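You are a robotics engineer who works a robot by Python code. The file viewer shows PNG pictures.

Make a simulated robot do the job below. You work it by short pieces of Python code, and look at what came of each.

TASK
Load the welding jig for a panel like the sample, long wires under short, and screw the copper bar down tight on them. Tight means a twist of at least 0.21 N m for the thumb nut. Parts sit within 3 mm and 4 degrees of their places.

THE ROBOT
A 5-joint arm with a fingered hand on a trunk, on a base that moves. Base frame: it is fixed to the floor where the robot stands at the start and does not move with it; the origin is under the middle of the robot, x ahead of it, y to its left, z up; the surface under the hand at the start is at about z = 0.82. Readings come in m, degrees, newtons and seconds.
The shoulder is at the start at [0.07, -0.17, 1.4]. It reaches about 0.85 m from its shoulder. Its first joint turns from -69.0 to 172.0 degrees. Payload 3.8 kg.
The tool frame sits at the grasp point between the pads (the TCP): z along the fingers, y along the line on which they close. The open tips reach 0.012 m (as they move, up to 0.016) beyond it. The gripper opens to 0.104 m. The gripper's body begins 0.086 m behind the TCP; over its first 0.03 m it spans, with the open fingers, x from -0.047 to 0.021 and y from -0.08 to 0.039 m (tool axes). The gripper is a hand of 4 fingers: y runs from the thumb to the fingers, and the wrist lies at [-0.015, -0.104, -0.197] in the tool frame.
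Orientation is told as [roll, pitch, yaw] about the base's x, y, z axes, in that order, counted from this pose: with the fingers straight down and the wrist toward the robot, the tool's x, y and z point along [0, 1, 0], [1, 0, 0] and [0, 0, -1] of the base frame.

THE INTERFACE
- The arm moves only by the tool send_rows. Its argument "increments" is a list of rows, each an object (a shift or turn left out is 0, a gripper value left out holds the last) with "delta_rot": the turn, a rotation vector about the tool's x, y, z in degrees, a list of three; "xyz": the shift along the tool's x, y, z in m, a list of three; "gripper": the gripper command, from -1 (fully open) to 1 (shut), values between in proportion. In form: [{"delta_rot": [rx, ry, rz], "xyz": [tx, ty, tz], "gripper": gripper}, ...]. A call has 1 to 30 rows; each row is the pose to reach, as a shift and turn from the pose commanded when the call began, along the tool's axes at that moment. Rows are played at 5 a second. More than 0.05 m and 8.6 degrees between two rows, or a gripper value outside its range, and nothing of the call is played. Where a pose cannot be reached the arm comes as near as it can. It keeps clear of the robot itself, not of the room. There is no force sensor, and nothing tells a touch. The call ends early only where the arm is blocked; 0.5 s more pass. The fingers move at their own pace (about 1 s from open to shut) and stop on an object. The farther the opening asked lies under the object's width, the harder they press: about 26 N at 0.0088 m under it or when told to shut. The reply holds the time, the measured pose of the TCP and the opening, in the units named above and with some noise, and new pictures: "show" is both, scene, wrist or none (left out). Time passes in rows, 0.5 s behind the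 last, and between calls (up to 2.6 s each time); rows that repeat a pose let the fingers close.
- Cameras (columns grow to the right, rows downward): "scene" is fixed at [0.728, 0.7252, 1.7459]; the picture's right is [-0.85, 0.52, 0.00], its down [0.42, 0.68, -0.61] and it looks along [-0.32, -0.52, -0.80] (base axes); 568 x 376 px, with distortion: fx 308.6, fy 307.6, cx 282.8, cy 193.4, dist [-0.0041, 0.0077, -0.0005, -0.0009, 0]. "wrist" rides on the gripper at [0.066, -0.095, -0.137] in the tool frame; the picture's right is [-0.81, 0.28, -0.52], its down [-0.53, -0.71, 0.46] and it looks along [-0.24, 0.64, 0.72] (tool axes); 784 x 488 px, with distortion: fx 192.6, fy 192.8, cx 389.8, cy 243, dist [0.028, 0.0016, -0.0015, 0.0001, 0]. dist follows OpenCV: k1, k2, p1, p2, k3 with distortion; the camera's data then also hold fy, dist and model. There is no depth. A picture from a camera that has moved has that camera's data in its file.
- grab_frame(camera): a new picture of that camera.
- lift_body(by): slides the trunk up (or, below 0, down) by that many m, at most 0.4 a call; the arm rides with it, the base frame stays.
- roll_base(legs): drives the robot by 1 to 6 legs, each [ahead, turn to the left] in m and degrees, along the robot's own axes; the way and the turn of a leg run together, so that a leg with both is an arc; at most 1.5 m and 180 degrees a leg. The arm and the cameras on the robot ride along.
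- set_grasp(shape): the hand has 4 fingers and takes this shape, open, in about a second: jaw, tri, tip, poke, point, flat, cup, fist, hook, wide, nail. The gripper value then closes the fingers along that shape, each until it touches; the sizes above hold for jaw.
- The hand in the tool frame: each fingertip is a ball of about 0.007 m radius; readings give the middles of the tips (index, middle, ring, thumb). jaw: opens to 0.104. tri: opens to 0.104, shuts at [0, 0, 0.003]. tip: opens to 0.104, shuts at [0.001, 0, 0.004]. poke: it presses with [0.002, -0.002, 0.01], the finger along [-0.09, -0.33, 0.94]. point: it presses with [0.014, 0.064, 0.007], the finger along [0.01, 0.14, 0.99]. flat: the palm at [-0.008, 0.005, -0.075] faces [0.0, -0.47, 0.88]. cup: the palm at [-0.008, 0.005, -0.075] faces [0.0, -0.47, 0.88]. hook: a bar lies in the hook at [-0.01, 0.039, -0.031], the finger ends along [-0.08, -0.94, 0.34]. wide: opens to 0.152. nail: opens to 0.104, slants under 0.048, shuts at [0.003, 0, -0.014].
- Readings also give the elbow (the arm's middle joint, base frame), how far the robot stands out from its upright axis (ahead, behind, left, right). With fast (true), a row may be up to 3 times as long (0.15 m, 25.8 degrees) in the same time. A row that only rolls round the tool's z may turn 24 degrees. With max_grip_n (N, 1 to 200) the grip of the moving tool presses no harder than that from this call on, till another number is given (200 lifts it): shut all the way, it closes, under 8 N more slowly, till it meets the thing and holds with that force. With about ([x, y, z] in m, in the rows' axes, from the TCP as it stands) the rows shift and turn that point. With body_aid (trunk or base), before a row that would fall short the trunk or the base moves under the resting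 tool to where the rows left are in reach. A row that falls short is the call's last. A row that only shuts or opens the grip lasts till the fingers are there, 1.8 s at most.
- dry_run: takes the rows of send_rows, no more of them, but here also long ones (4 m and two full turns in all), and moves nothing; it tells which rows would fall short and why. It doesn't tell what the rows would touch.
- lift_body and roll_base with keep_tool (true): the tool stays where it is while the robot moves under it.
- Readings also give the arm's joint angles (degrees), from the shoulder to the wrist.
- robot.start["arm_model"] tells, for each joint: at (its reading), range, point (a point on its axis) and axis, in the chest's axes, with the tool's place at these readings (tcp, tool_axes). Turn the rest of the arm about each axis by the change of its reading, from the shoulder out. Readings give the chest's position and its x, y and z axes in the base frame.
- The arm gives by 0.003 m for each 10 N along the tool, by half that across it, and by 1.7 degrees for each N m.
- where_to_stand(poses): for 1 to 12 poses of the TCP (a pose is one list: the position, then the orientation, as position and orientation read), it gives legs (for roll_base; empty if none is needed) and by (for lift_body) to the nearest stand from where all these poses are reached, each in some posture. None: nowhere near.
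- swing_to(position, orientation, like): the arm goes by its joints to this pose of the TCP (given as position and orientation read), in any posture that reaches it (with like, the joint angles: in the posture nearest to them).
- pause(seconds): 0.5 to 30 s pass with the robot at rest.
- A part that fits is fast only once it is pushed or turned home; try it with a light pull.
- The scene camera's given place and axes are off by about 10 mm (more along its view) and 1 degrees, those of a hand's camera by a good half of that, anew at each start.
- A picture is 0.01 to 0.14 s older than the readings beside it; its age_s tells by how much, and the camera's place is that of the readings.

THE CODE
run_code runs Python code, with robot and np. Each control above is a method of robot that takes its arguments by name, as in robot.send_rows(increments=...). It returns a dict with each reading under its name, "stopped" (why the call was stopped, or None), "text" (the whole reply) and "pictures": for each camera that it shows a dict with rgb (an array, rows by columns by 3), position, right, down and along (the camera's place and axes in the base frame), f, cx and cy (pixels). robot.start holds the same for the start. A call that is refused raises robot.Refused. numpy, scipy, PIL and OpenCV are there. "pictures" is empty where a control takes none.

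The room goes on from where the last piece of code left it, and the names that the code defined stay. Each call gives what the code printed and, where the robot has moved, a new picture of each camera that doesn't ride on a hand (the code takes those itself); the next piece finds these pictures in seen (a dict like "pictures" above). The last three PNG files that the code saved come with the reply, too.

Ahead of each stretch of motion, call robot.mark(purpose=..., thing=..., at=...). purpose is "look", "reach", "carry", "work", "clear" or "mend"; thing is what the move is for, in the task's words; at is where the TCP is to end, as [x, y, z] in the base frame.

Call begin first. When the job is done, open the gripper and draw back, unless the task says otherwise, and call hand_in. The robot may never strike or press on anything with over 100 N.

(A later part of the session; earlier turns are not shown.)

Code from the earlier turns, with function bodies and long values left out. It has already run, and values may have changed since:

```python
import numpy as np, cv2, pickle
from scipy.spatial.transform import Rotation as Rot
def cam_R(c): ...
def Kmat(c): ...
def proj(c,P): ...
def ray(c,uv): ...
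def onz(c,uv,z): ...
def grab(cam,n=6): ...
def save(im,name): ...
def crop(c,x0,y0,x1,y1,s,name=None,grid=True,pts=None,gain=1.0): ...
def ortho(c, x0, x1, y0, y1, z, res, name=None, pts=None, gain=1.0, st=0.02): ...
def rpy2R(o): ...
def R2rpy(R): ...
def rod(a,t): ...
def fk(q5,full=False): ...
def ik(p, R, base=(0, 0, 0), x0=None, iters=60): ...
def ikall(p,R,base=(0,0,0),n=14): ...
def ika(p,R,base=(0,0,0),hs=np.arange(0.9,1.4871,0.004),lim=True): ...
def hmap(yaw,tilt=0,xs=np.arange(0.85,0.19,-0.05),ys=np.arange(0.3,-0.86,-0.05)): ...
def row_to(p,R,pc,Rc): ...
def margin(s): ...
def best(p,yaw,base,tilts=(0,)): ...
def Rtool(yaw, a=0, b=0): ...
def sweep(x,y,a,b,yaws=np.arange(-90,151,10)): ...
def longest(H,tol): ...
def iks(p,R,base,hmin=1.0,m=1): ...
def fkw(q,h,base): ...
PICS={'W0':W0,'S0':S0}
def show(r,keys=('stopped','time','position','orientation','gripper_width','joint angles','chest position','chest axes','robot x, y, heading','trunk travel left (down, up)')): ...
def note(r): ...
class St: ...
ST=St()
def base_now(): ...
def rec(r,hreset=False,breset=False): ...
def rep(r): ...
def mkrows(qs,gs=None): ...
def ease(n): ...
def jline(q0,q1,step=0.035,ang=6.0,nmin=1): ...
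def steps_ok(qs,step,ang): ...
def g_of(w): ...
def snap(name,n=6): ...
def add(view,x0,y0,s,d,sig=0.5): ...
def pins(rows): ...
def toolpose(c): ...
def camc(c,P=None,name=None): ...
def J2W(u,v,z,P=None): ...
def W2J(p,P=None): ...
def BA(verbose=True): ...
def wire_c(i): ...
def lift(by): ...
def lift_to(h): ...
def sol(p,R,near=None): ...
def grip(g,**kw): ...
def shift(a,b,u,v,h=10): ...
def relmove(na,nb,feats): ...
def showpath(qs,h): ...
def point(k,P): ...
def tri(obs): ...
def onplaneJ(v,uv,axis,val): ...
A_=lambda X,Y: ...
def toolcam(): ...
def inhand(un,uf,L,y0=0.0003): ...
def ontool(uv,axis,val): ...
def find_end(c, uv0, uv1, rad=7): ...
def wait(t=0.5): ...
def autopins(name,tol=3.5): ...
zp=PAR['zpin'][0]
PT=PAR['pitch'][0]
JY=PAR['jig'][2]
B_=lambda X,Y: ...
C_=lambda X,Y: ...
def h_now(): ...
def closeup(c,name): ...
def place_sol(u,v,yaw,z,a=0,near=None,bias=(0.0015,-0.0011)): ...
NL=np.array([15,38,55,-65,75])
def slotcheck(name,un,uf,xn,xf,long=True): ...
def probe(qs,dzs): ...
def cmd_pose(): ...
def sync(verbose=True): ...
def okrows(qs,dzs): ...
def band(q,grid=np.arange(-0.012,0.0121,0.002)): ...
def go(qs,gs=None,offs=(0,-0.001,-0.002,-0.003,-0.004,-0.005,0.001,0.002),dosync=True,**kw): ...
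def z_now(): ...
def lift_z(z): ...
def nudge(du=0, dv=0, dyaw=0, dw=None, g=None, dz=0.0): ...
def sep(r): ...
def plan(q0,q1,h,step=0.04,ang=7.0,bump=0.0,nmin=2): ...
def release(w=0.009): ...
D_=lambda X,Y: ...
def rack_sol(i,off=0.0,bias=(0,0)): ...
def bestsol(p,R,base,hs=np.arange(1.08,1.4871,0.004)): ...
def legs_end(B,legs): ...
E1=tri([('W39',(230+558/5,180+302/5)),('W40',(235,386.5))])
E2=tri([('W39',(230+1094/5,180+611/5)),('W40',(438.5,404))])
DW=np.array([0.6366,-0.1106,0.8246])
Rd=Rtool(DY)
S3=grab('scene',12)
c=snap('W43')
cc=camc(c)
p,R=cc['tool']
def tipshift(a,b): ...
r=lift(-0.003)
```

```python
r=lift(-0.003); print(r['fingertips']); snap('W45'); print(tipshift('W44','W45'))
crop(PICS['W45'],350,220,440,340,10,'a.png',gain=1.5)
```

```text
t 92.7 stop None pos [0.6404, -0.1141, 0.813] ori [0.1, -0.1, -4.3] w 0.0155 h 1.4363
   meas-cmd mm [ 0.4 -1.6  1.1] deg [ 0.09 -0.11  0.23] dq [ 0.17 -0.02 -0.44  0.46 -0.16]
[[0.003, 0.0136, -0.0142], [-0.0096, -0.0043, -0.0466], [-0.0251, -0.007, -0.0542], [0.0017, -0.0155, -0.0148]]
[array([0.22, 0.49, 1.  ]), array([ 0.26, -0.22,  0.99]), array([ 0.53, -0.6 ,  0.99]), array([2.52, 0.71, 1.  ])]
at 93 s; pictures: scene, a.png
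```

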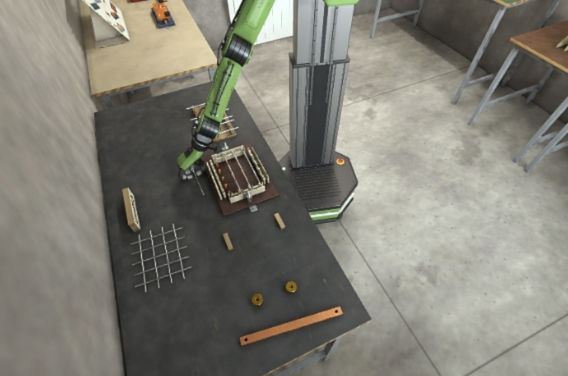

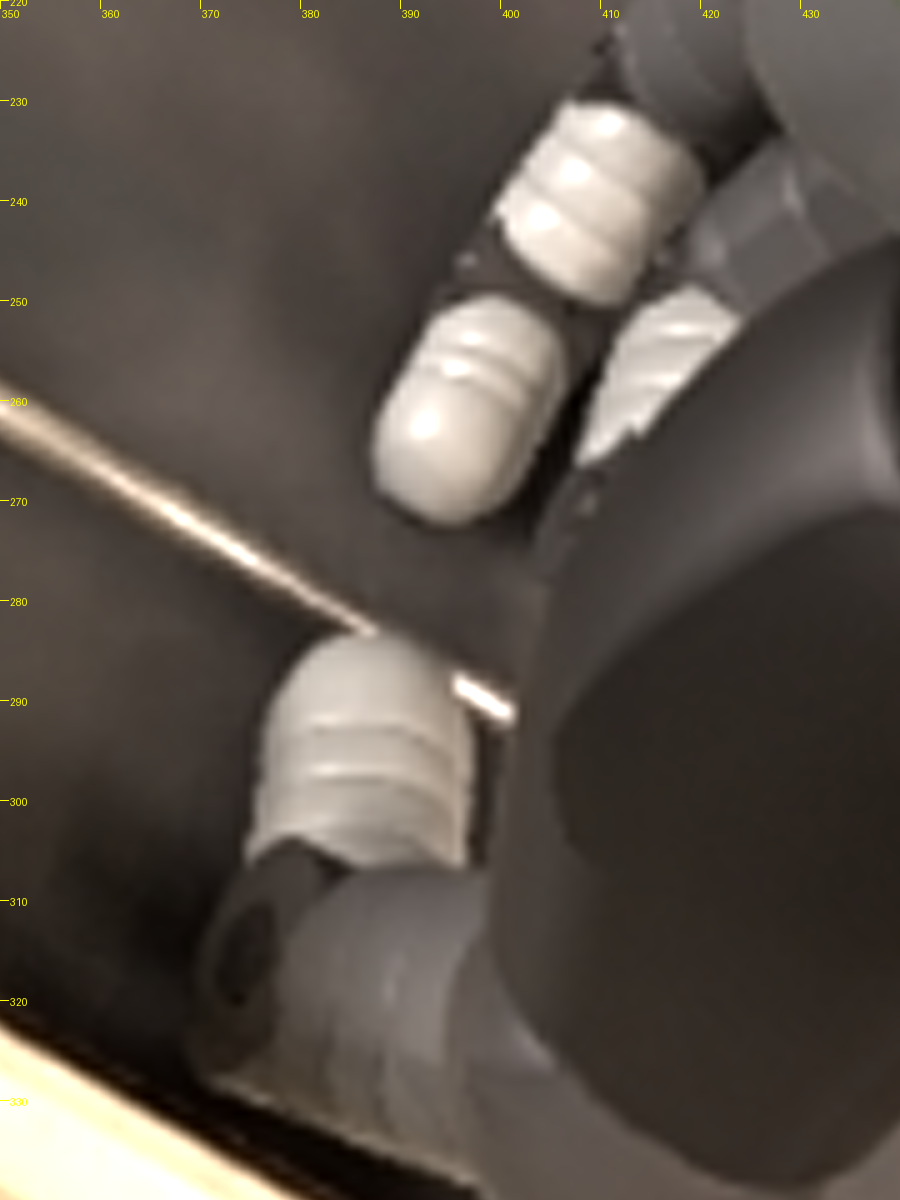

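```python
r=grip(1,max_grip_n=5); c=snap('W46')
crop(c,350,220,440,340,10,'a.png',gain=1.5); crop(c,240,180,500,380,5,'b.png',gain=1.3)
```

```text
t 93.4 stop None pos [0.6414, -0.1137, 0.8126] ori [0.0, -0.2, -4.4] w 0.0052 h 1.4362
   meas-cmd mm [ 1.4 -1.2  0.7] deg [-0.02 -0.2   0.13] dq [ 0.07  0.08 -0.24  0.36 -0.06]
   tips [[0.0041, 0.0083, -0.0142], [-0.0096, -0.0043, -0.0466], [-0.0251, -0.007, -0.0542], [0.0024, -0.0097, -0.015]]
at 94 s; pictures: scene, a.png, b.png
```

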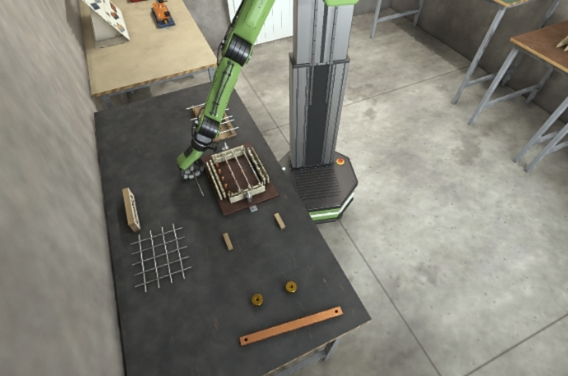

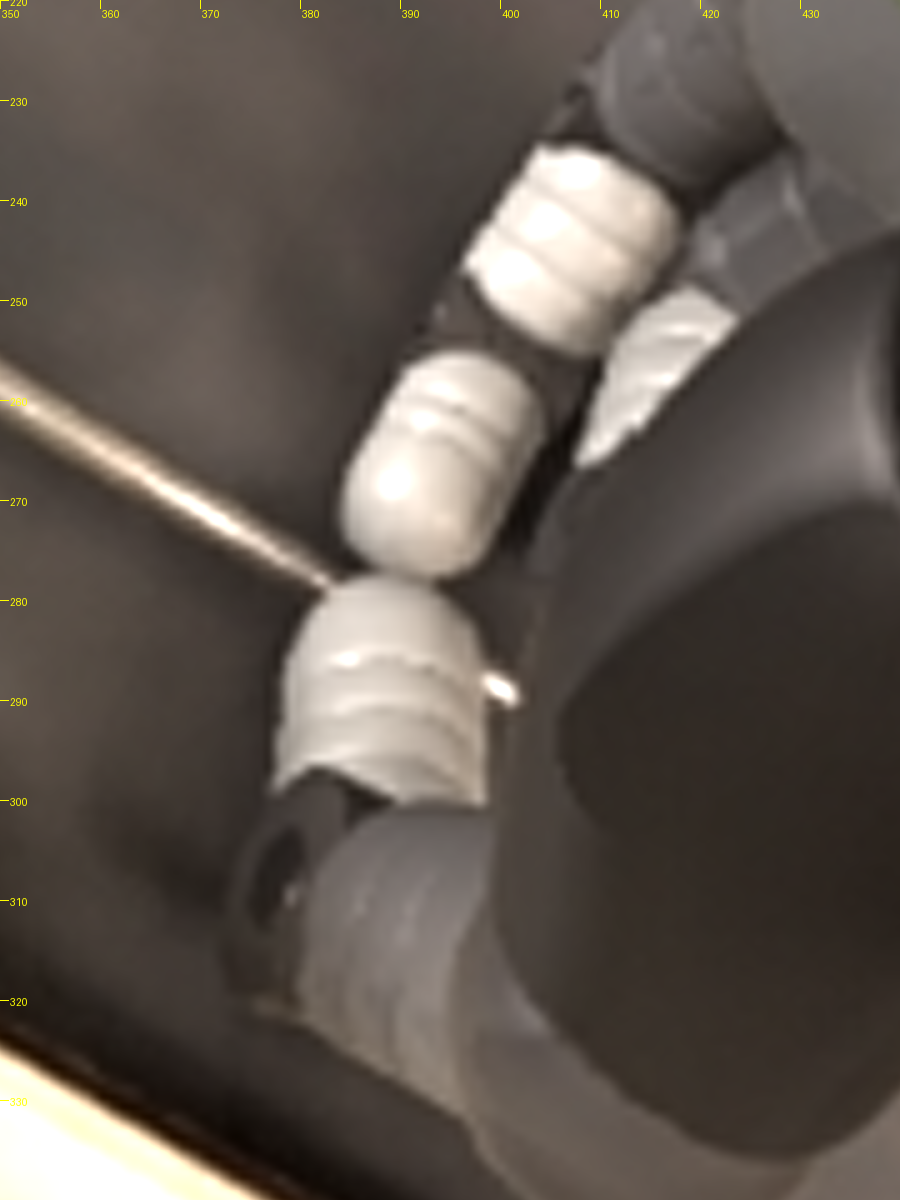

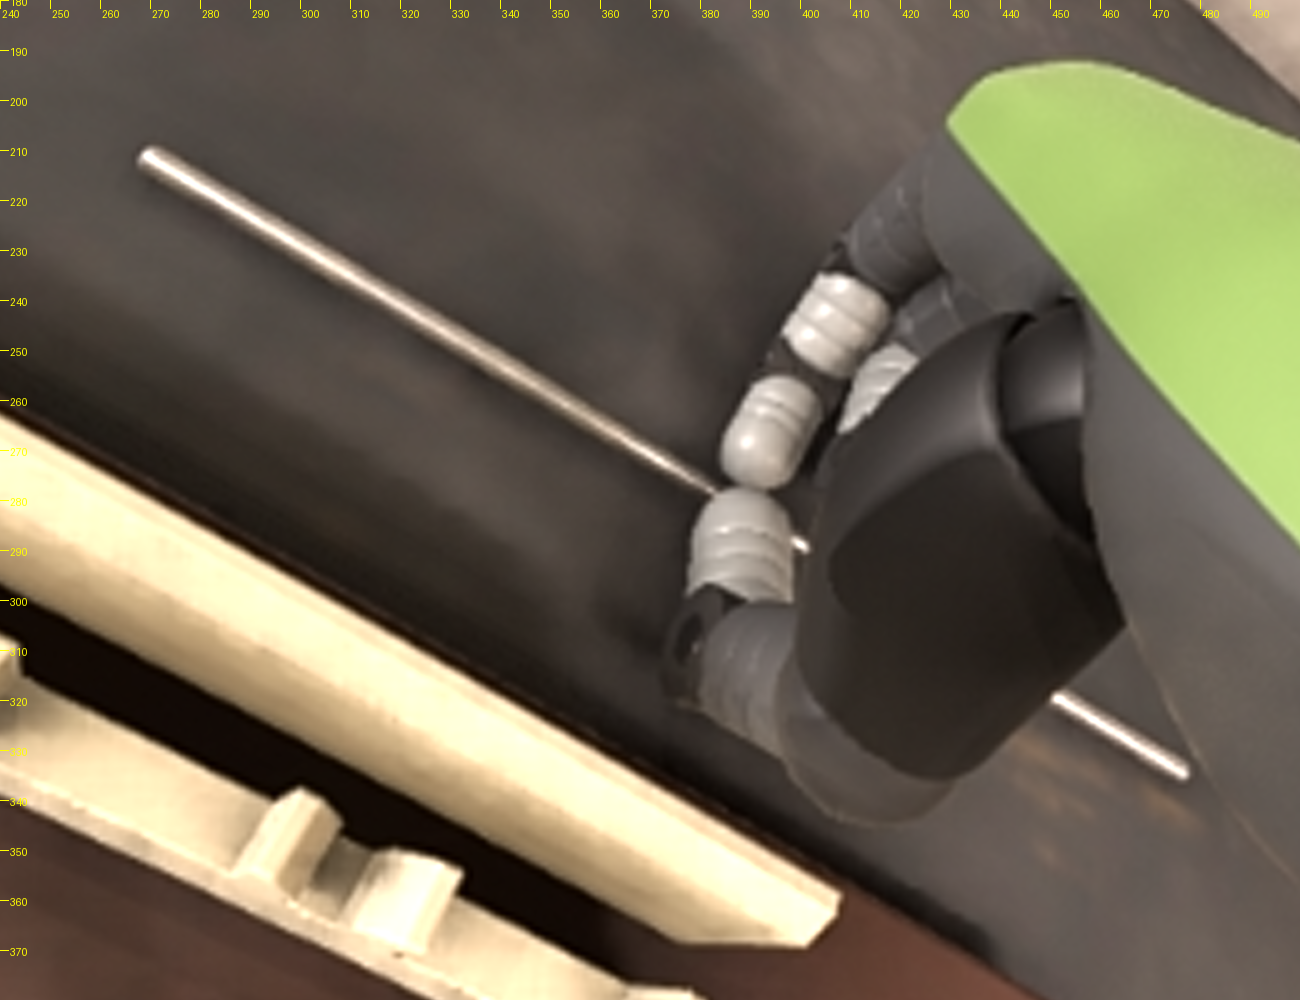

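```python
r=lift(0.012); print(r['fingertips']); c=snap('W47'); crop(c,240,180,500,380,5,'b.png',gain=1.3)
```

```text
t 94.4 stop None pos [0.6395, -0.1134, 0.822] ori [-0.2, -0.1, -4.5] w 0.0002 h 1.4439
   meas-cmd mm [-0.4 -0.9 -1.2] deg [-0.21 -0.08  0.03] dq [-0.63  0.18  1.16 -0.64  0.34]
[[0.0039, 0.0044, -0.0141], [-0.0088, -0.0046, -0.0519], [-0.0256, -0.0071, -0.0607], [0.0035, -0.009, -0.0153]]
at 94 s; pictures: scene, b.png
```

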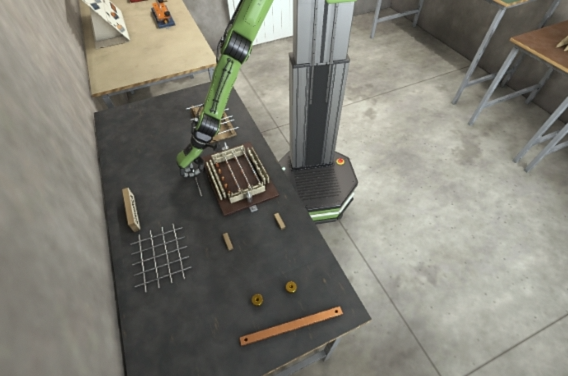

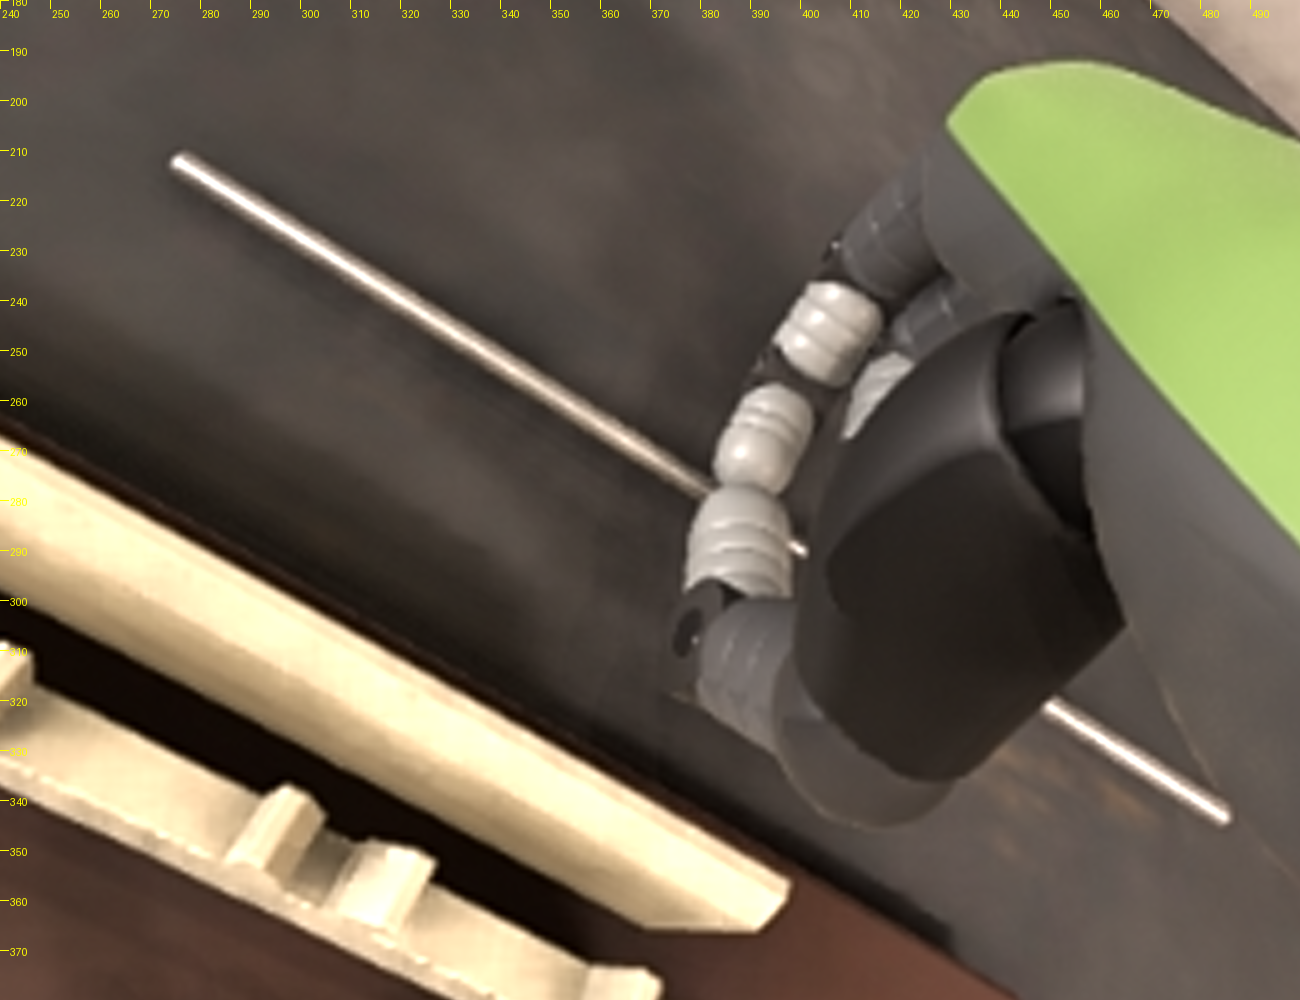

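```python
r=lift(0.014); print(r['fingertips']); c=snap('W48'); crop(c,240,180,510,380,5,'b.png',gain=1.3); crop(c,350,240,440,320,12,'a.png',gain=1.5)
```

```text
t 95.2 stop None pos [0.6407, -0.1133, 0.8353] ori [-0.1, 0.0, -4.5] w 0.0002 h 1.4612
   meas-cmd mm [ 0.8 -0.8 -2.4] deg [-0.1   0.01  0.03] dq [-0.03 -0.02  0.06  0.06 -0.06]
[[0.004, 0.0056, -0.0132], [-0.0089, -0.0026, -0.0566], [-0.0244, -0.0059, -0.0639], [0.0035, -0.009, -0.0153]]
at 95 s; pictures: scene, b.png, a.png
```

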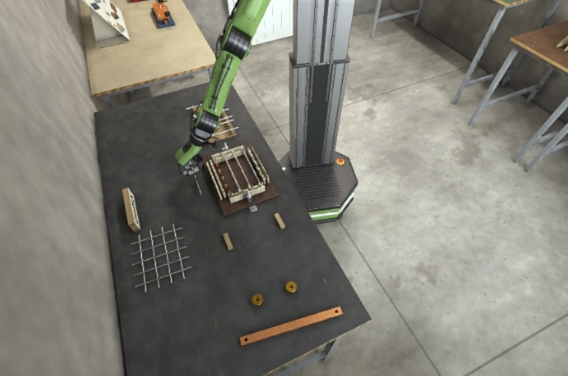

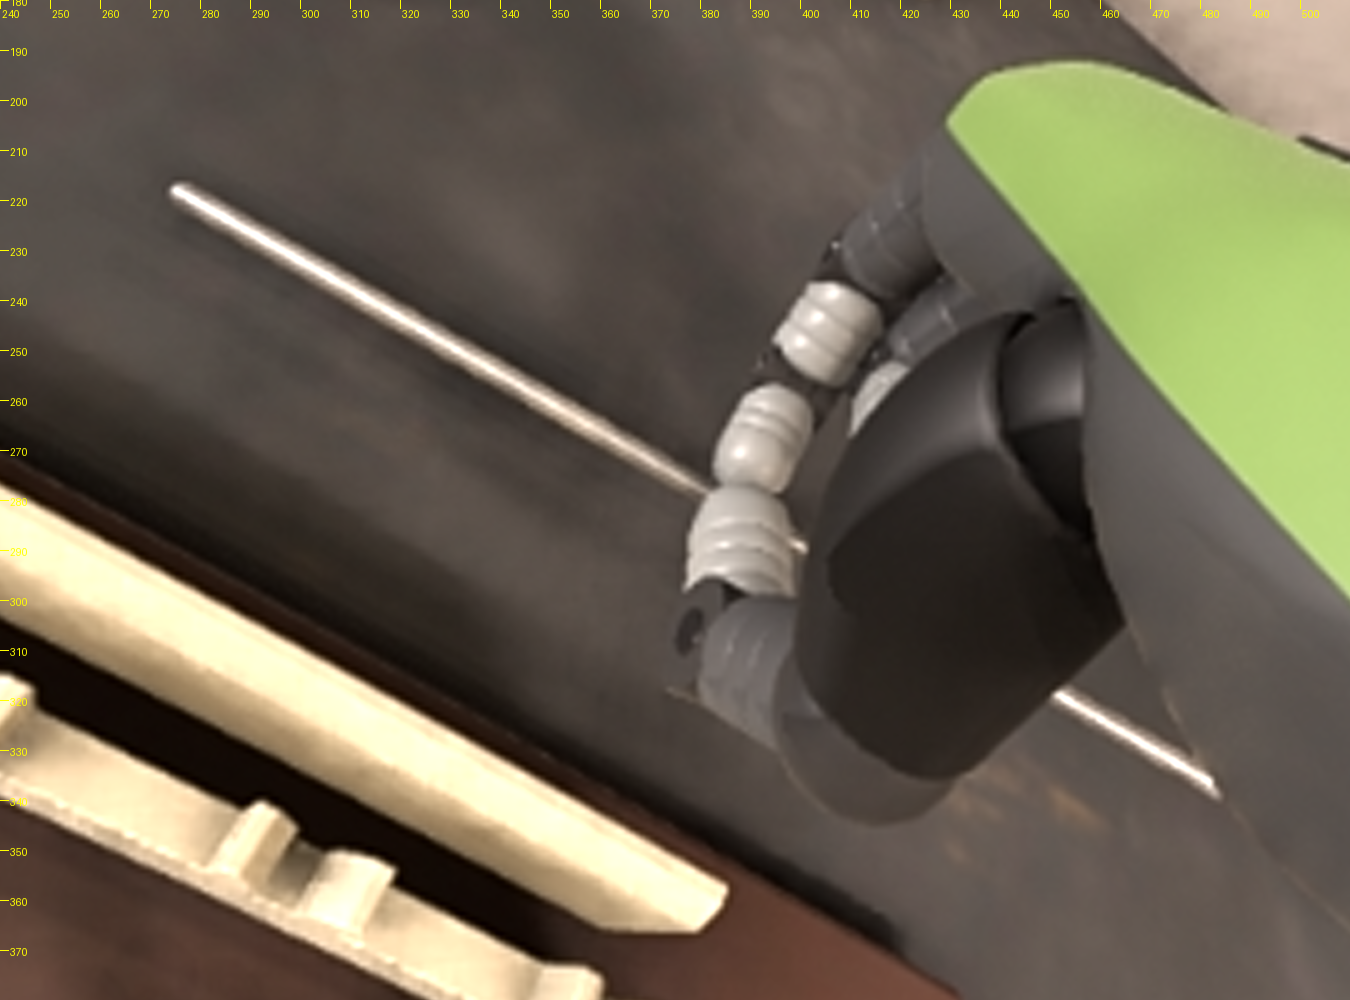

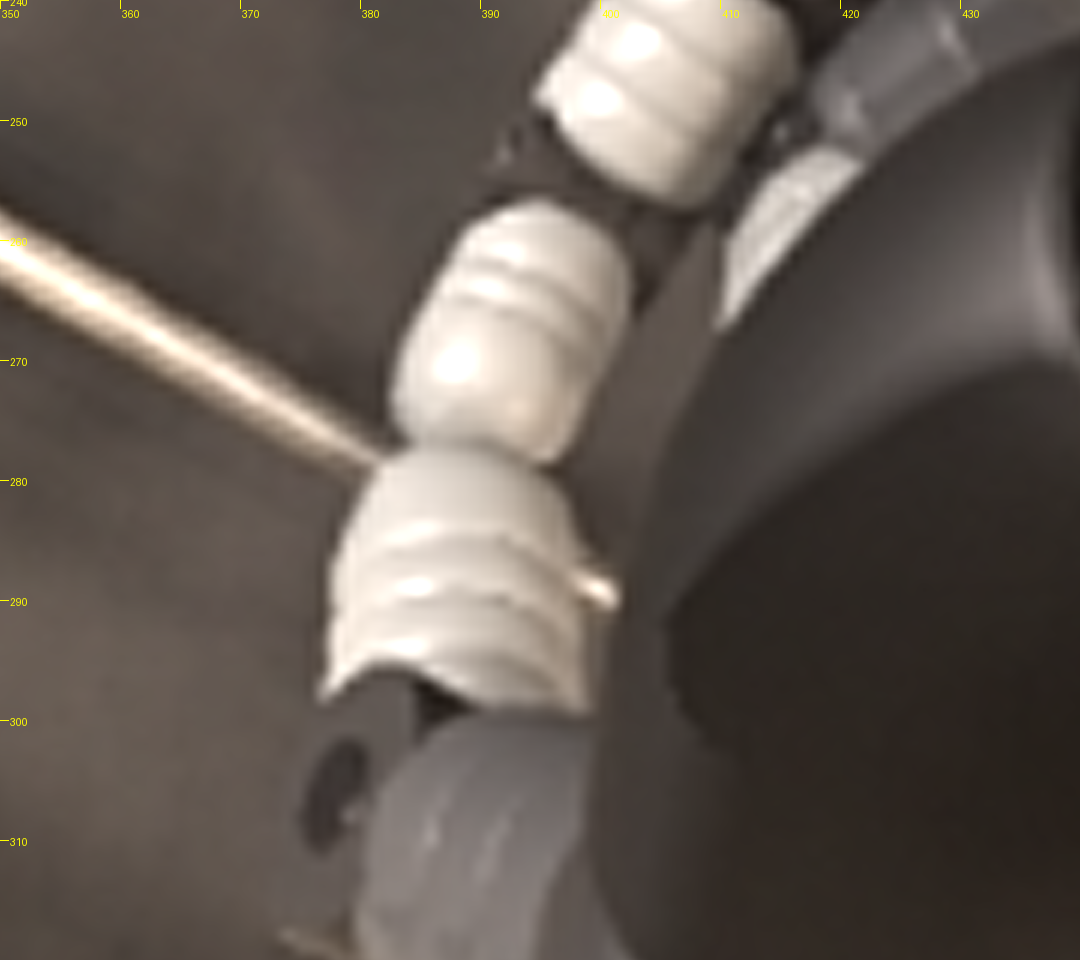

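```python
def line_plane(uvs):
    c=toolcam(); d=ray(c,uvs); n=np.linalg.svd(d)[2][-1]; return c['position'],n
def nailpose(name,un,upts,L=0.105):
    o,n=line_plane([un]+upts); p,R=camc(PICS[name])['tool']
    # grip point: x=0.0038, z=-0.0095 on the wire's sight plane
    g=np.array([0.0038,0,-0.0095]); g[1]=o[1]-(n[0]*(g[0]-o[0])+n[2]*(g[2]-o[2]))/n[1]
    d=ray(toolcam(),un)[0]; b=d@(o-g); cq=(o-g)@(o-g)-L*L; out=[]
    for t in (-b-np.sqrt(b*b-cq),-b+np.sqrt(b*b-cq)):
        e=o+d*t; out.append(e); print(name,'grip',g,'near in hand',e,'world z',(p+R@e)[2],'far',2*g-e,'px',proj(toolcam(),2*g-e)[0])
    return g,out
for L in (0.105,0.106):
  nailpose('W46',(268.8,211),[(382,278.5),(477,334.7)],L)
  nailpose('W47',(275,212),[(381,278.5),(485.5,343.7)],L)
  nailpose('W48',(274.6,217.6),[(381,278.5),(482,337.2)],L)
for nm,uv in [('W46',(268.8,211)),('W47',(275,212)),('W48',(274.6,217.6))]: print(nm,onz(camc(PICS[nm]),uv,0.8246))
S4=grab('scene',12); crop(S4,170,140,220,205,18,'b.png',gain=1.3)
```

```text
W46 grip [ 0.0038 -0.0014 -0.0095] near in hand [ 0.092  -0.0312 -0.058 ] world z 0.8705657246566672 far [-0.0844  0.0284  0.039 ] px [430.0402 306.8923]
W46 grip [ 0.0038 -0.0014 -0.0095] near in hand [ 0.1088 -0.0024 -0.0103] world z 0.8229107610986736 far [-0.1012 -0.0004 -0.0087] px [470.65   331.2913]
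W47 grip [ 0.0038 -0.0021 -0.0095] near in hand [ 0.088  -0.0335 -0.0638] world z 0.8853366884203857 far [-0.0804  0.0293  0.0448] px [424.7297 305.6866]
W47 grip [ 0.0038 -0.0021 -0.0095] near in hand [ 0.1083  0.0048 -0.0018] world z 0.823357957479408 far [-0.1007 -0.0089 -0.0172] px [477.7259 339.1904]
W48 grip [ 0.0038 -0.0022 -0.0095] near in hand [ 0.0861 -0.0367 -0.0649] world z 0.9002663798205862 far [-0.0785  0.0323  0.0459] px [423.4416 303.0937]
W48 grip [ 0.0038 -0.0022 -0.0095] near in hand [0.1076 0.0042 0.0049] world z 0.830500432281147 far [-0.1    -0.0087 -0.0239] px [483.4188 337.9272]
W46 grip [ 0.0038 -0.0014 -0.0095] near in hand [ 0.091  -0.0329 -0.0608] world z 0.8733680545943601 far [-0.0834  0.0301  0.0418] px [428.168  305.7699]
W46 grip [ 0.0038 -0.0014 -0.0095] near in hand [ 0.1098 -0.0007 -0.0075] world z 0.8201084311609806 far [-0.1022 -0.0021 -0.0115] px [473.7125 333.1355]
W47 grip [ 0.0038 -0.0021 -0.0095] near in hand [ 0.0873 -0.0349 -0.066 ] world z 0.8875427798847865 far [-0.0797  0.0307  0.047 ] px [423.361  304.8237]
W47 grip [ 0.0038 -0.0021 -0.0095] near in hand [0.109  0.0061 0.0004] world z 0.8211518660150072 far [-0.1014 -0.0103 -0.0194] px [480.344  340.8504]
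W48 grip [ 0.0038 -0.0022 -0.0095] near in hand [ 0.0854 -0.0379 -0.0669] world z 0.9023093239815281 far [-0.0778  0.0335  0.0479] px [422.2114 302.3816]
W48 grip [ 0.0038 -0.0022 -0.0095] near in hand [0.1082 0.0054 0.0069] world z 0.828457488120205 far [-0.1006 -0.0099 -0.0259] px [485.9458 339.3999]
W46 [[ 0.6467 -0.0049  0.8246]]
W47 [[ 0.6523 -0.0054  0.8246]]
W48 [[ 0.6569 -0.0047  0.8246]]
at 95 s; pictures: b.png
```

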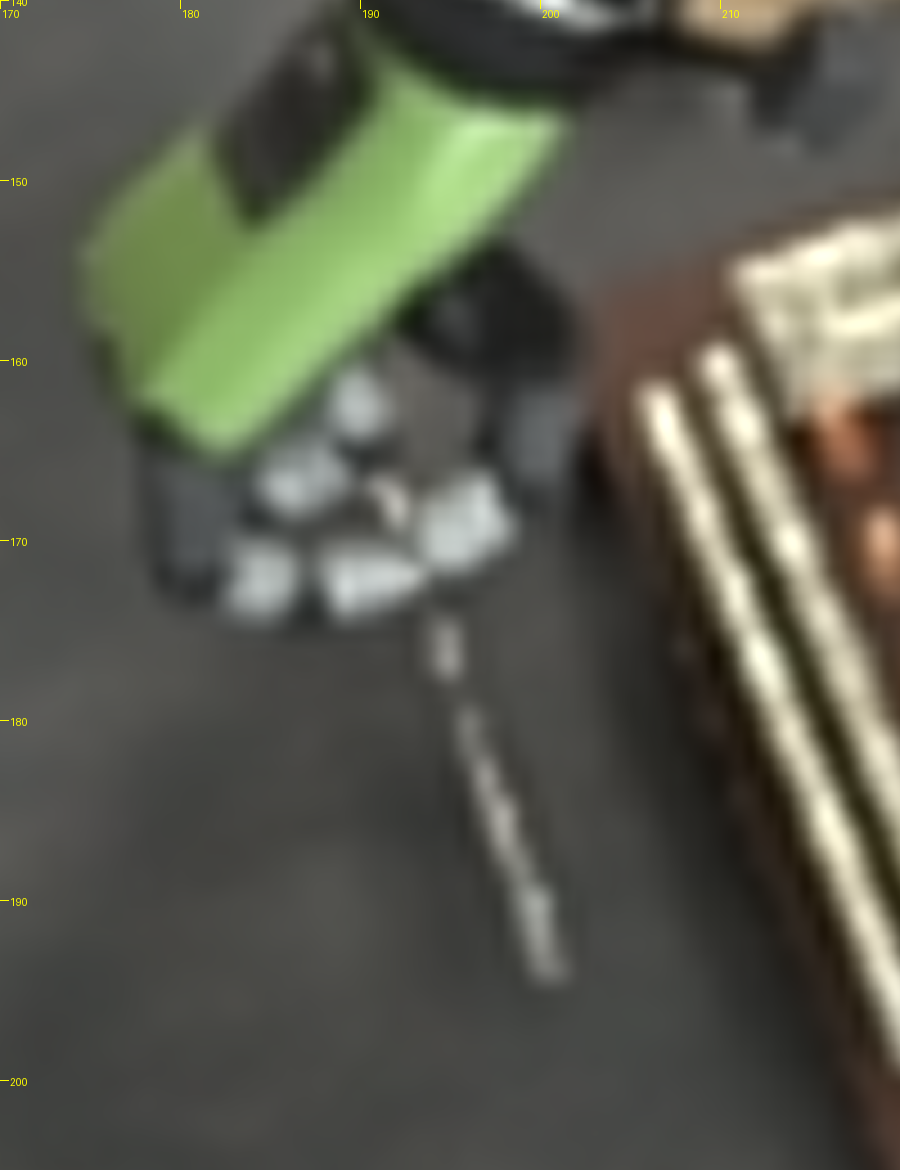

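```python
PICS['S4']=S4
print(tri([('W48',(274.6,217.6)),('S4',(200.7,194.4))]), tri([('W40',(235,386.5)),('S0',(170+368/11,120+826/11))]))
G=np.array([0.0038,-0.0022,-0.0095]); dwire=np.array([0.1079,0.0048,0.0059])-G; dwire/=np.linalg.norm(dwire)
jey=J2W(0,1,0)-J2W(0,0,0); jex=J2W(1,0,0)-J2W(0,0,0)
def align(R,d,t):
    a=R@d; ax=np.cross(a,t); return Rot.from_rotvec(ax/np.linalg.norm(ax)*np.arccos(np.clip(a@t,-1,1))).as_matrix()@R
Rp=align(Rtool(JY,-4),dwire,jey); print(R2rpy(Rp))
pp=J2W(1.5*PT,0,0.868)-Rp@G; s=sol(pp,Rp,NL); print(pp,s)
H=1.484
qs=jline(ST.q,s[:5],step=0.018,ang=2.0)
for q in qs:
    p,R=fkw(q,H,base_now()); print(np.round(W2J(p+R@G),3),'near',np.round(W2J(p+R@(G+0.105*dwire)),3),'far',np.round(W2J(p+R@(G-0.105*dwire)),3),np.round(R2rpy(R),1))
```

```text
[ 0.653  -0.0069  0.8321] [ 0.6453 -0.0043  0.8256]
[ 8.1304 -4.2706 -3.3529]
[ 0.5575 -0.0269  0.8582] [ -5.2949  39.4334  96.4335 -73.3695  83.2809   1.3314]
[ 0.15  -0.068  0.876] near [0.152 0.036 0.861] far [ 0.147 -0.172  0.89 ] [ 0.3 -0.3 -4.5]
[ 0.148 -0.062  0.883] near [0.151 0.042 0.869] far [ 0.146 -0.166  0.897] [ 0.8 -0.6 -4.5]
[ 0.146 -0.055  0.893] near [0.148 0.049 0.88 ] far [ 0.144 -0.159  0.906] [ 1.3 -1.  -4.5]
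[ 0.142 -0.047  0.904] near [0.145 0.057 0.892] far [ 0.14  -0.152  0.915] [ 1.9 -1.5 -4.5]
[ 0.137 -0.039  0.916] near [0.14  0.065 0.905] far [ 0.135 -0.144  0.926] [ 2.5 -1.9 -4.5]
[ 0.131 -0.032  0.929] near [0.133 0.073 0.919] far [ 0.129 -0.136  0.938] [ 3.2 -2.3 -4.4]
[ 0.123 -0.024  0.942] near [0.125 0.08  0.934] far [ 0.121 -0.129  0.95 ] [ 4.  -2.7 -4.3]
[ 0.114 -0.018  0.956] near [0.116 0.087 0.949] far [ 0.112 -0.123  0.962] [ 4.7 -3.1 -4.2]
[ 0.104 -0.012  0.969] near [0.105 0.092 0.964] far [ 0.102 -0.117  0.974] [ 5.4 -3.4 -4. ]
[ 0.093 -0.008  0.982] near [0.094 0.097 0.979] far [ 0.092 -0.113  0.986] [ 6.1 -3.7 -3.9]
[ 0.083 -0.005  0.994] near [0.083 0.1   0.992] far [ 0.082 -0.11   0.997] [ 6.7 -3.9 -3.7]
[ 0.073 -0.002  1.005] near [0.073 0.103 1.003] far [ 0.072 -0.107  1.006] [ 7.3 -4.1 -3.6]
[ 0.064 -0.001  1.014] near [0.064 0.104 1.013] far [ 0.064 -0.106  1.014] [ 7.8 -4.2 -3.5]
[ 0.057 -0.     1.021] near [0.057 0.105 1.021] far [ 0.057 -0.105  1.021] [ 8.1 -4.3 -3.4]
at 95 s; pictures: none, as the robot has not moved
```

```python
robot.mark(purpose='carry',thing='long wire',at=pp.tolist())
r=go(qs); print(r['fingertips']); c=snap('W49'); crop(c,200,160,510,400,4,'a.png',gain=1.2)
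```

```text
dz 0
t 98.4 stop None pos [0.5566, -0.0277, 0.99] ori [8.2, -4.3, -3.7] w 0.0002 h 1.4611
   meas-cmd mm [-0.9 -0.8  1.8] deg [ 0.07 -0.03 -0.34] dq [-0.11  0.17  0.47 -0.43  0.42]
[[0.004, 0.0056, -0.0132], [-0.0089, -0.0026, -0.0566], [-0.0244, -0.0059, -0.0639], [0.0035, -0.009, -0.0153]]
at 98 s; pictures: scene, a.png
```

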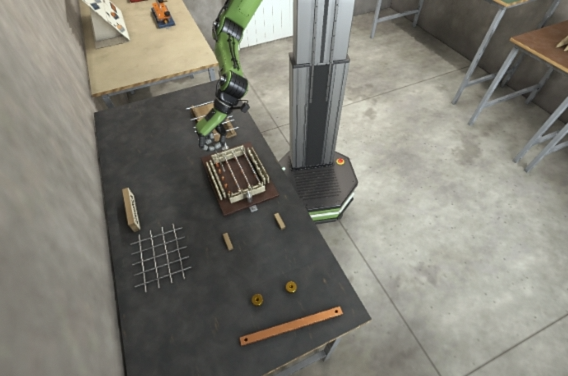

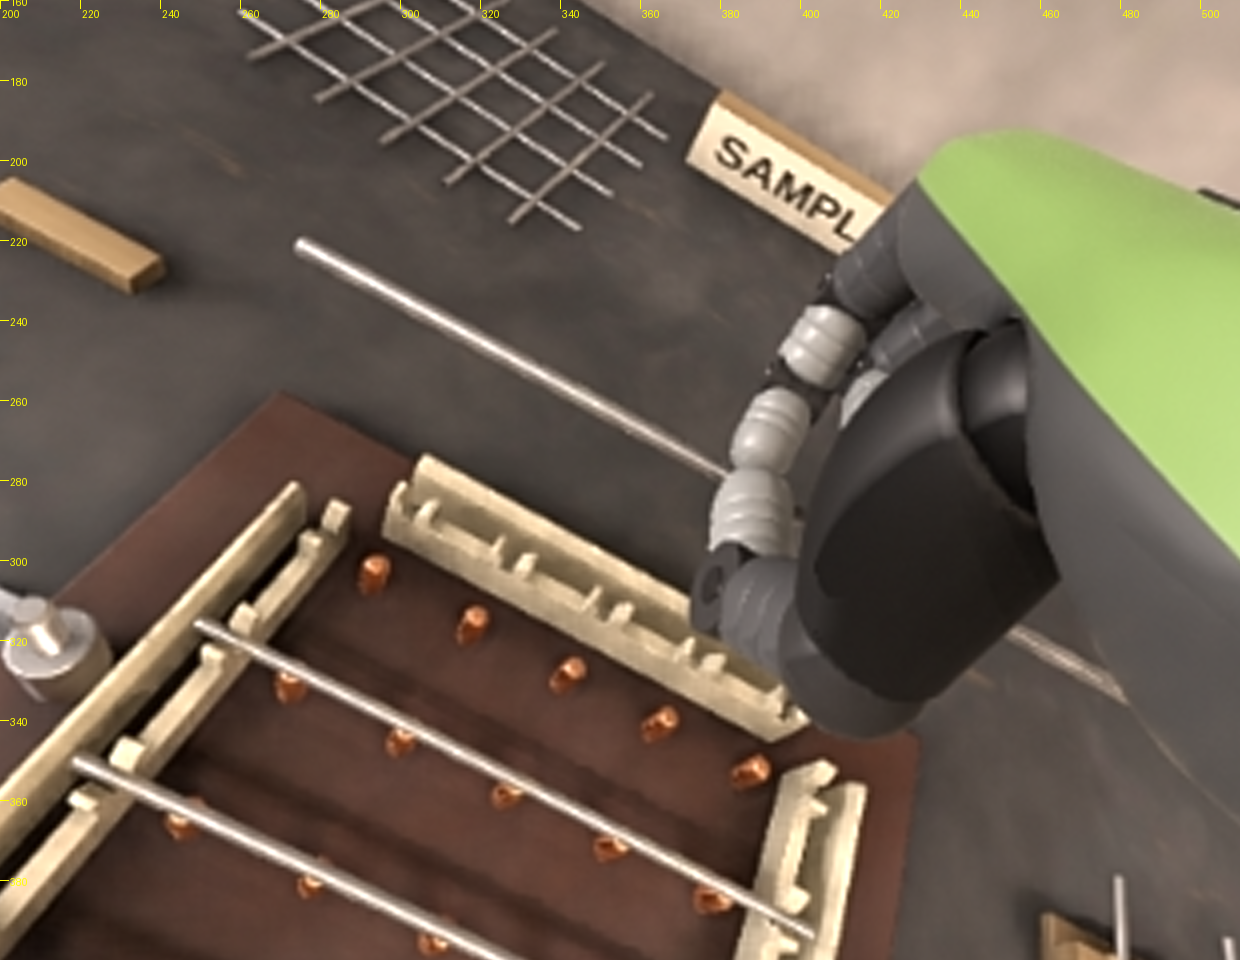

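```python
r=lift_z(0.879); r=wait(); c=snap('W50'); cc=camc(c); p,R=cc['tool']; print(W2J(p+R@G))
crop(cc,220,170,510,390,5,'a.png',gain=1.2,pts=proj(cc,[J2W(u*PT,v*PT,zp) for u in (0.5,1.5) for v in range(-2,3)]))
S5=grab('scene',16); PICS['S5']=S5; crop(S5,190,130,250,210,16,'b.png',gain=1.2)
```

```text
t 100.3 stop None pos [0.5573, -0.0278, 0.879] ori [8.1, -4.3, -3.5] w 0.0002 h 1.3507
   meas-cmd mm [-0.1 -0.9  0.8] deg [-0.03 -0.03 -0.15] dq [-0.01  0.17  0.47 -0.53  0.22]
t 100.8 stop None pos [0.5574, -0.0278, 0.8785] ori [8.1, -4.3, -3.5] w 0.0002 h 1.3507
   meas-cmd mm [-0.  -0.8  0.4] deg [-0.03 -0.03 -0.15] dq [-0.01  0.07  0.37 -0.43  0.22]
[ 0.0575 -0.0008  0.8882]
at 101 s; pictures: scene, a.png, b.png
```

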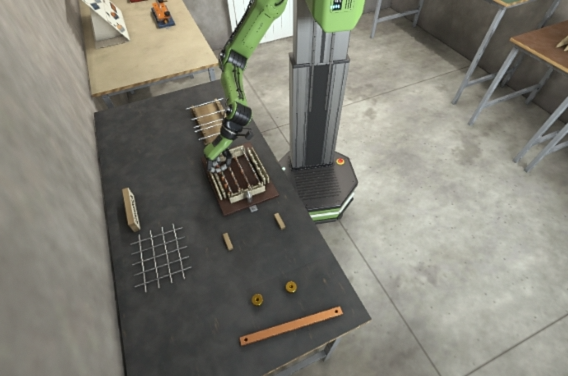

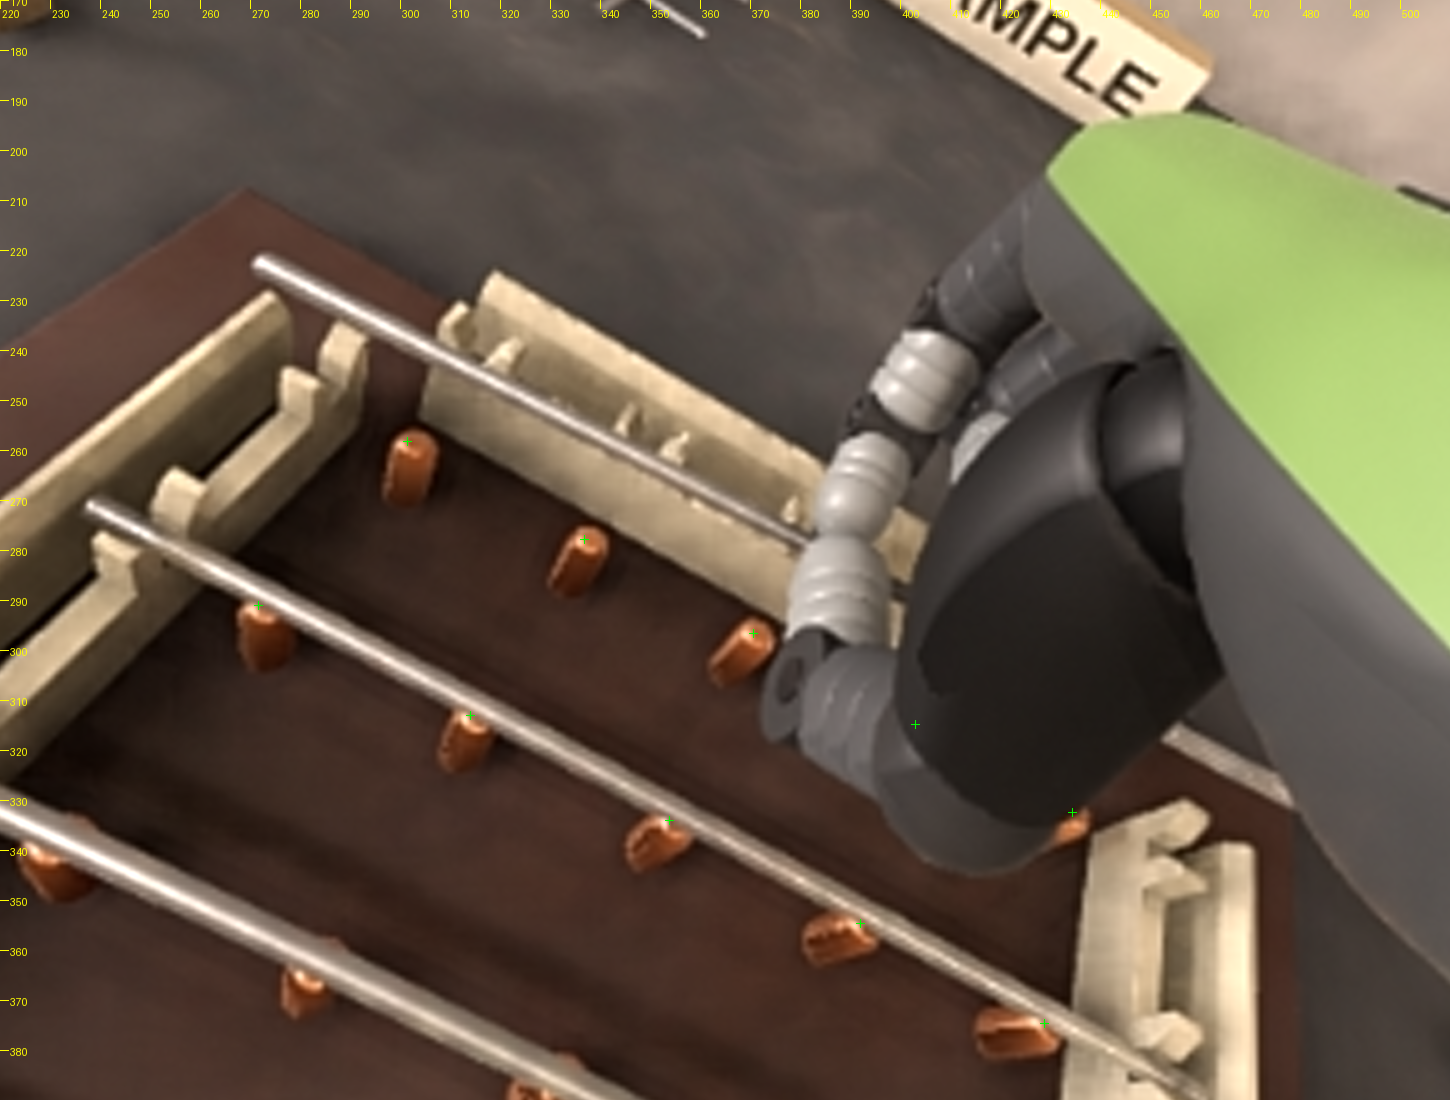

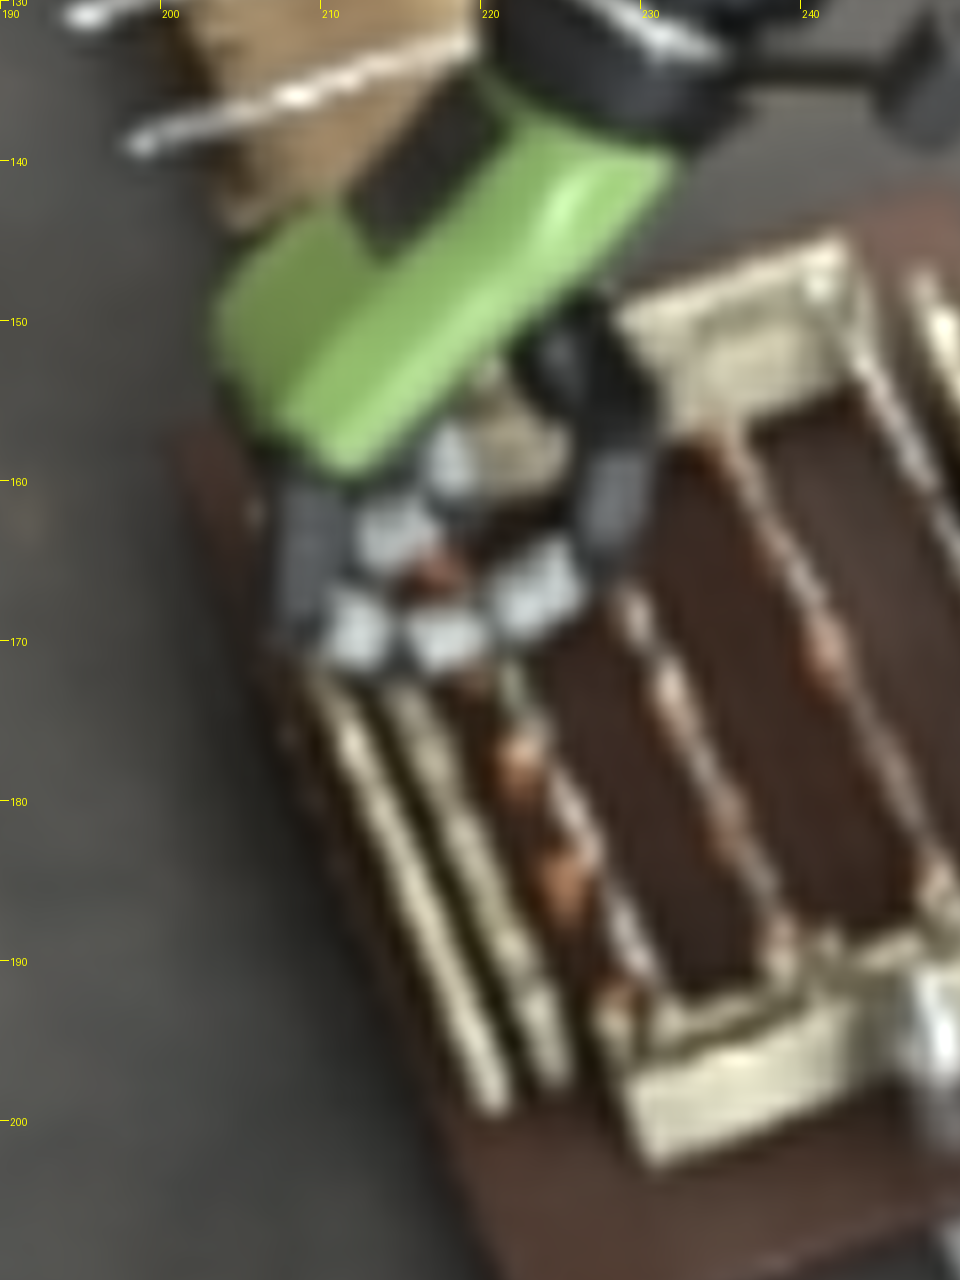

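```python
def plane_w(c,uvs):
    d=ray(c,uvs); return c['position'],np.linalg.svd(d)[2][-1]
def line_at_v(p1,p2,v):
    A=np.array([p1[1],p2[1],jey]); b=[p1[1]@p1[0],p2[1]@p2[0],jey@J2W(0,v,0)]; return W2J(np.linalg.solve(A,b))
cs=camc(S5); cc=camc(PICS['W50']); p,R=cc['tool']
Sx=lambda X,Y:(190+X/16,130+Y/16)
pw=plane_w(cc,[(271.6,222.2),(220+810/5,170+546/5),(220+1285/5,170+792/5)]); ps=plane_w(cs,[Sx(512,690),Sx(572,820),Sx(622,925),Sx(650,985)])
print([line_at_v(pw,ps,v) for v in (0.105,0.05,0,-0.095)])
# the same for the seated neighbour, as a check of the method
pw2=plane_w(cc,[(220+90/5,170+505/5),(220+700/5,170+823/5),(220+1180/5,170+1082/5)]); ps2=plane_w(cs,[Sx(630,605),Sx(675,700),Sx(735,820),Sx(770,895)])
print([line_at_v(pw2,ps2,v) for v in (0.105,0.05,0,-0.095)],0.5*PT)
for L in (0.105,0.106):
    g,out=nailpose('W50',(271.6,222.2),[(382,279.2),(477,328.4)],L); e=out[1]; print(W2J(p+R@e),W2J(p+R@g),W2J(p+R@(2*g-e)))
```

```text
[array([0.0544, 0.105 , 0.8855]), array([0.0557, 0.05  , 0.8876]), array([0.057 , 0.    , 0.8894]), array([ 0.0593, -0.095 ,  0.8929])]
[array([0.0186, 0.105 , 0.8595]), array([0.0192, 0.05  , 0.858 ]), array([ 0.0198, -0.    ,  0.8567]), array([ 0.0209, -0.095 ,  0.8541])] 0.01908379463623873
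W50 grip [ 0.0038 -0.0019 -0.0095] near in hand [ 0.0859 -0.0387 -0.0636] world z 0.9504409611486251 far [-0.0783  0.0348  0.0446] px [424.3137 301.0472]
W50 grip [ 0.0038 -0.0019 -0.0095] near in hand [0.1074 0.0006 0.0073] world z 0.8864073556703552 far [-0.0998 -0.0045 -0.0263] px [485.4124 332.9667]
[0.0539 0.1041 0.8864] [ 0.0578 -0.0008  0.8882] [ 0.0617 -0.1057  0.8901]
W50 grip [ 0.0038 -0.0019 -0.0095] near in hand [ 0.0853 -0.0398 -0.0657] world z 0.9523064766168444 far [-0.0777  0.036   0.0467] px [423.0642 300.3967]
W50 grip [ 0.0038 -0.0019 -0.0095] near in hand [0.108  0.0018 0.0094] world z 0.8845418402021359 far [-0.1004 -0.0057 -0.0284] px [487.9676 334.3065]
[0.0551 0.1051 0.8845] [ 0.0578 -0.0008  0.8882] [ 0.0605 -0.1067  0.8919]
at 101 s; pictures: none, as the robot has not moved
```

```python
r=nudge(0,0.0006,-1.4); gz=(rpy2R(r['orientation'])@G)[2]; print(gz)
r=lift_z(0.8685-gz); c=snap('W51'); cc=camc(c); p,R=cc['tool']; print(W2J(p+R@G),r['fingertips'])
crop(cc,220,170,510,390,5,'a.png',gain=1.2,pts=proj(cc,[J2W(1.5*PT,v,z) for v in (0.105,-0.09) for z in (0.86,0.865,0.87)]))
S6=grab('scene',16); PICS['S6']=S6; crop(S6,190,130,250,210,16,'b.png',gain=1.2)
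```

```text
t 101.5 stop None pos [0.5569, -0.0281, 0.885] ori [8.0, -4.3, -4.9] w 0.0002 h 1.3507
   meas-cmd mm [-0.6 -1.7  0. ] deg [-0.13 -0.02 -0.16] dq [-0.15  0.19  0.26 -0.21  0.33]
   z change mm 6.9
0.009743481585945507
t 102.5 stop None pos [0.5567, -0.0284, 0.8594] ori [8.1, -4.2, -4.7] w 0.0002 h 1.3251
   meas-cmd mm [-0.8 -2.   1.1] deg [-0.02  0.07  0.05] dq [-0.15 -0.01  0.16 -0.11  0.13]
[ 0.0568 -0.0011  0.869 ] [[0.0055, 0.0051, -0.0142], [-0.0089, -0.0026, -0.0566], [-0.0244, -0.0059, -0.0639], [0.0035, -0.009, -0.0153]]
at 103 s; pictures: scene, a.png, b.png
```

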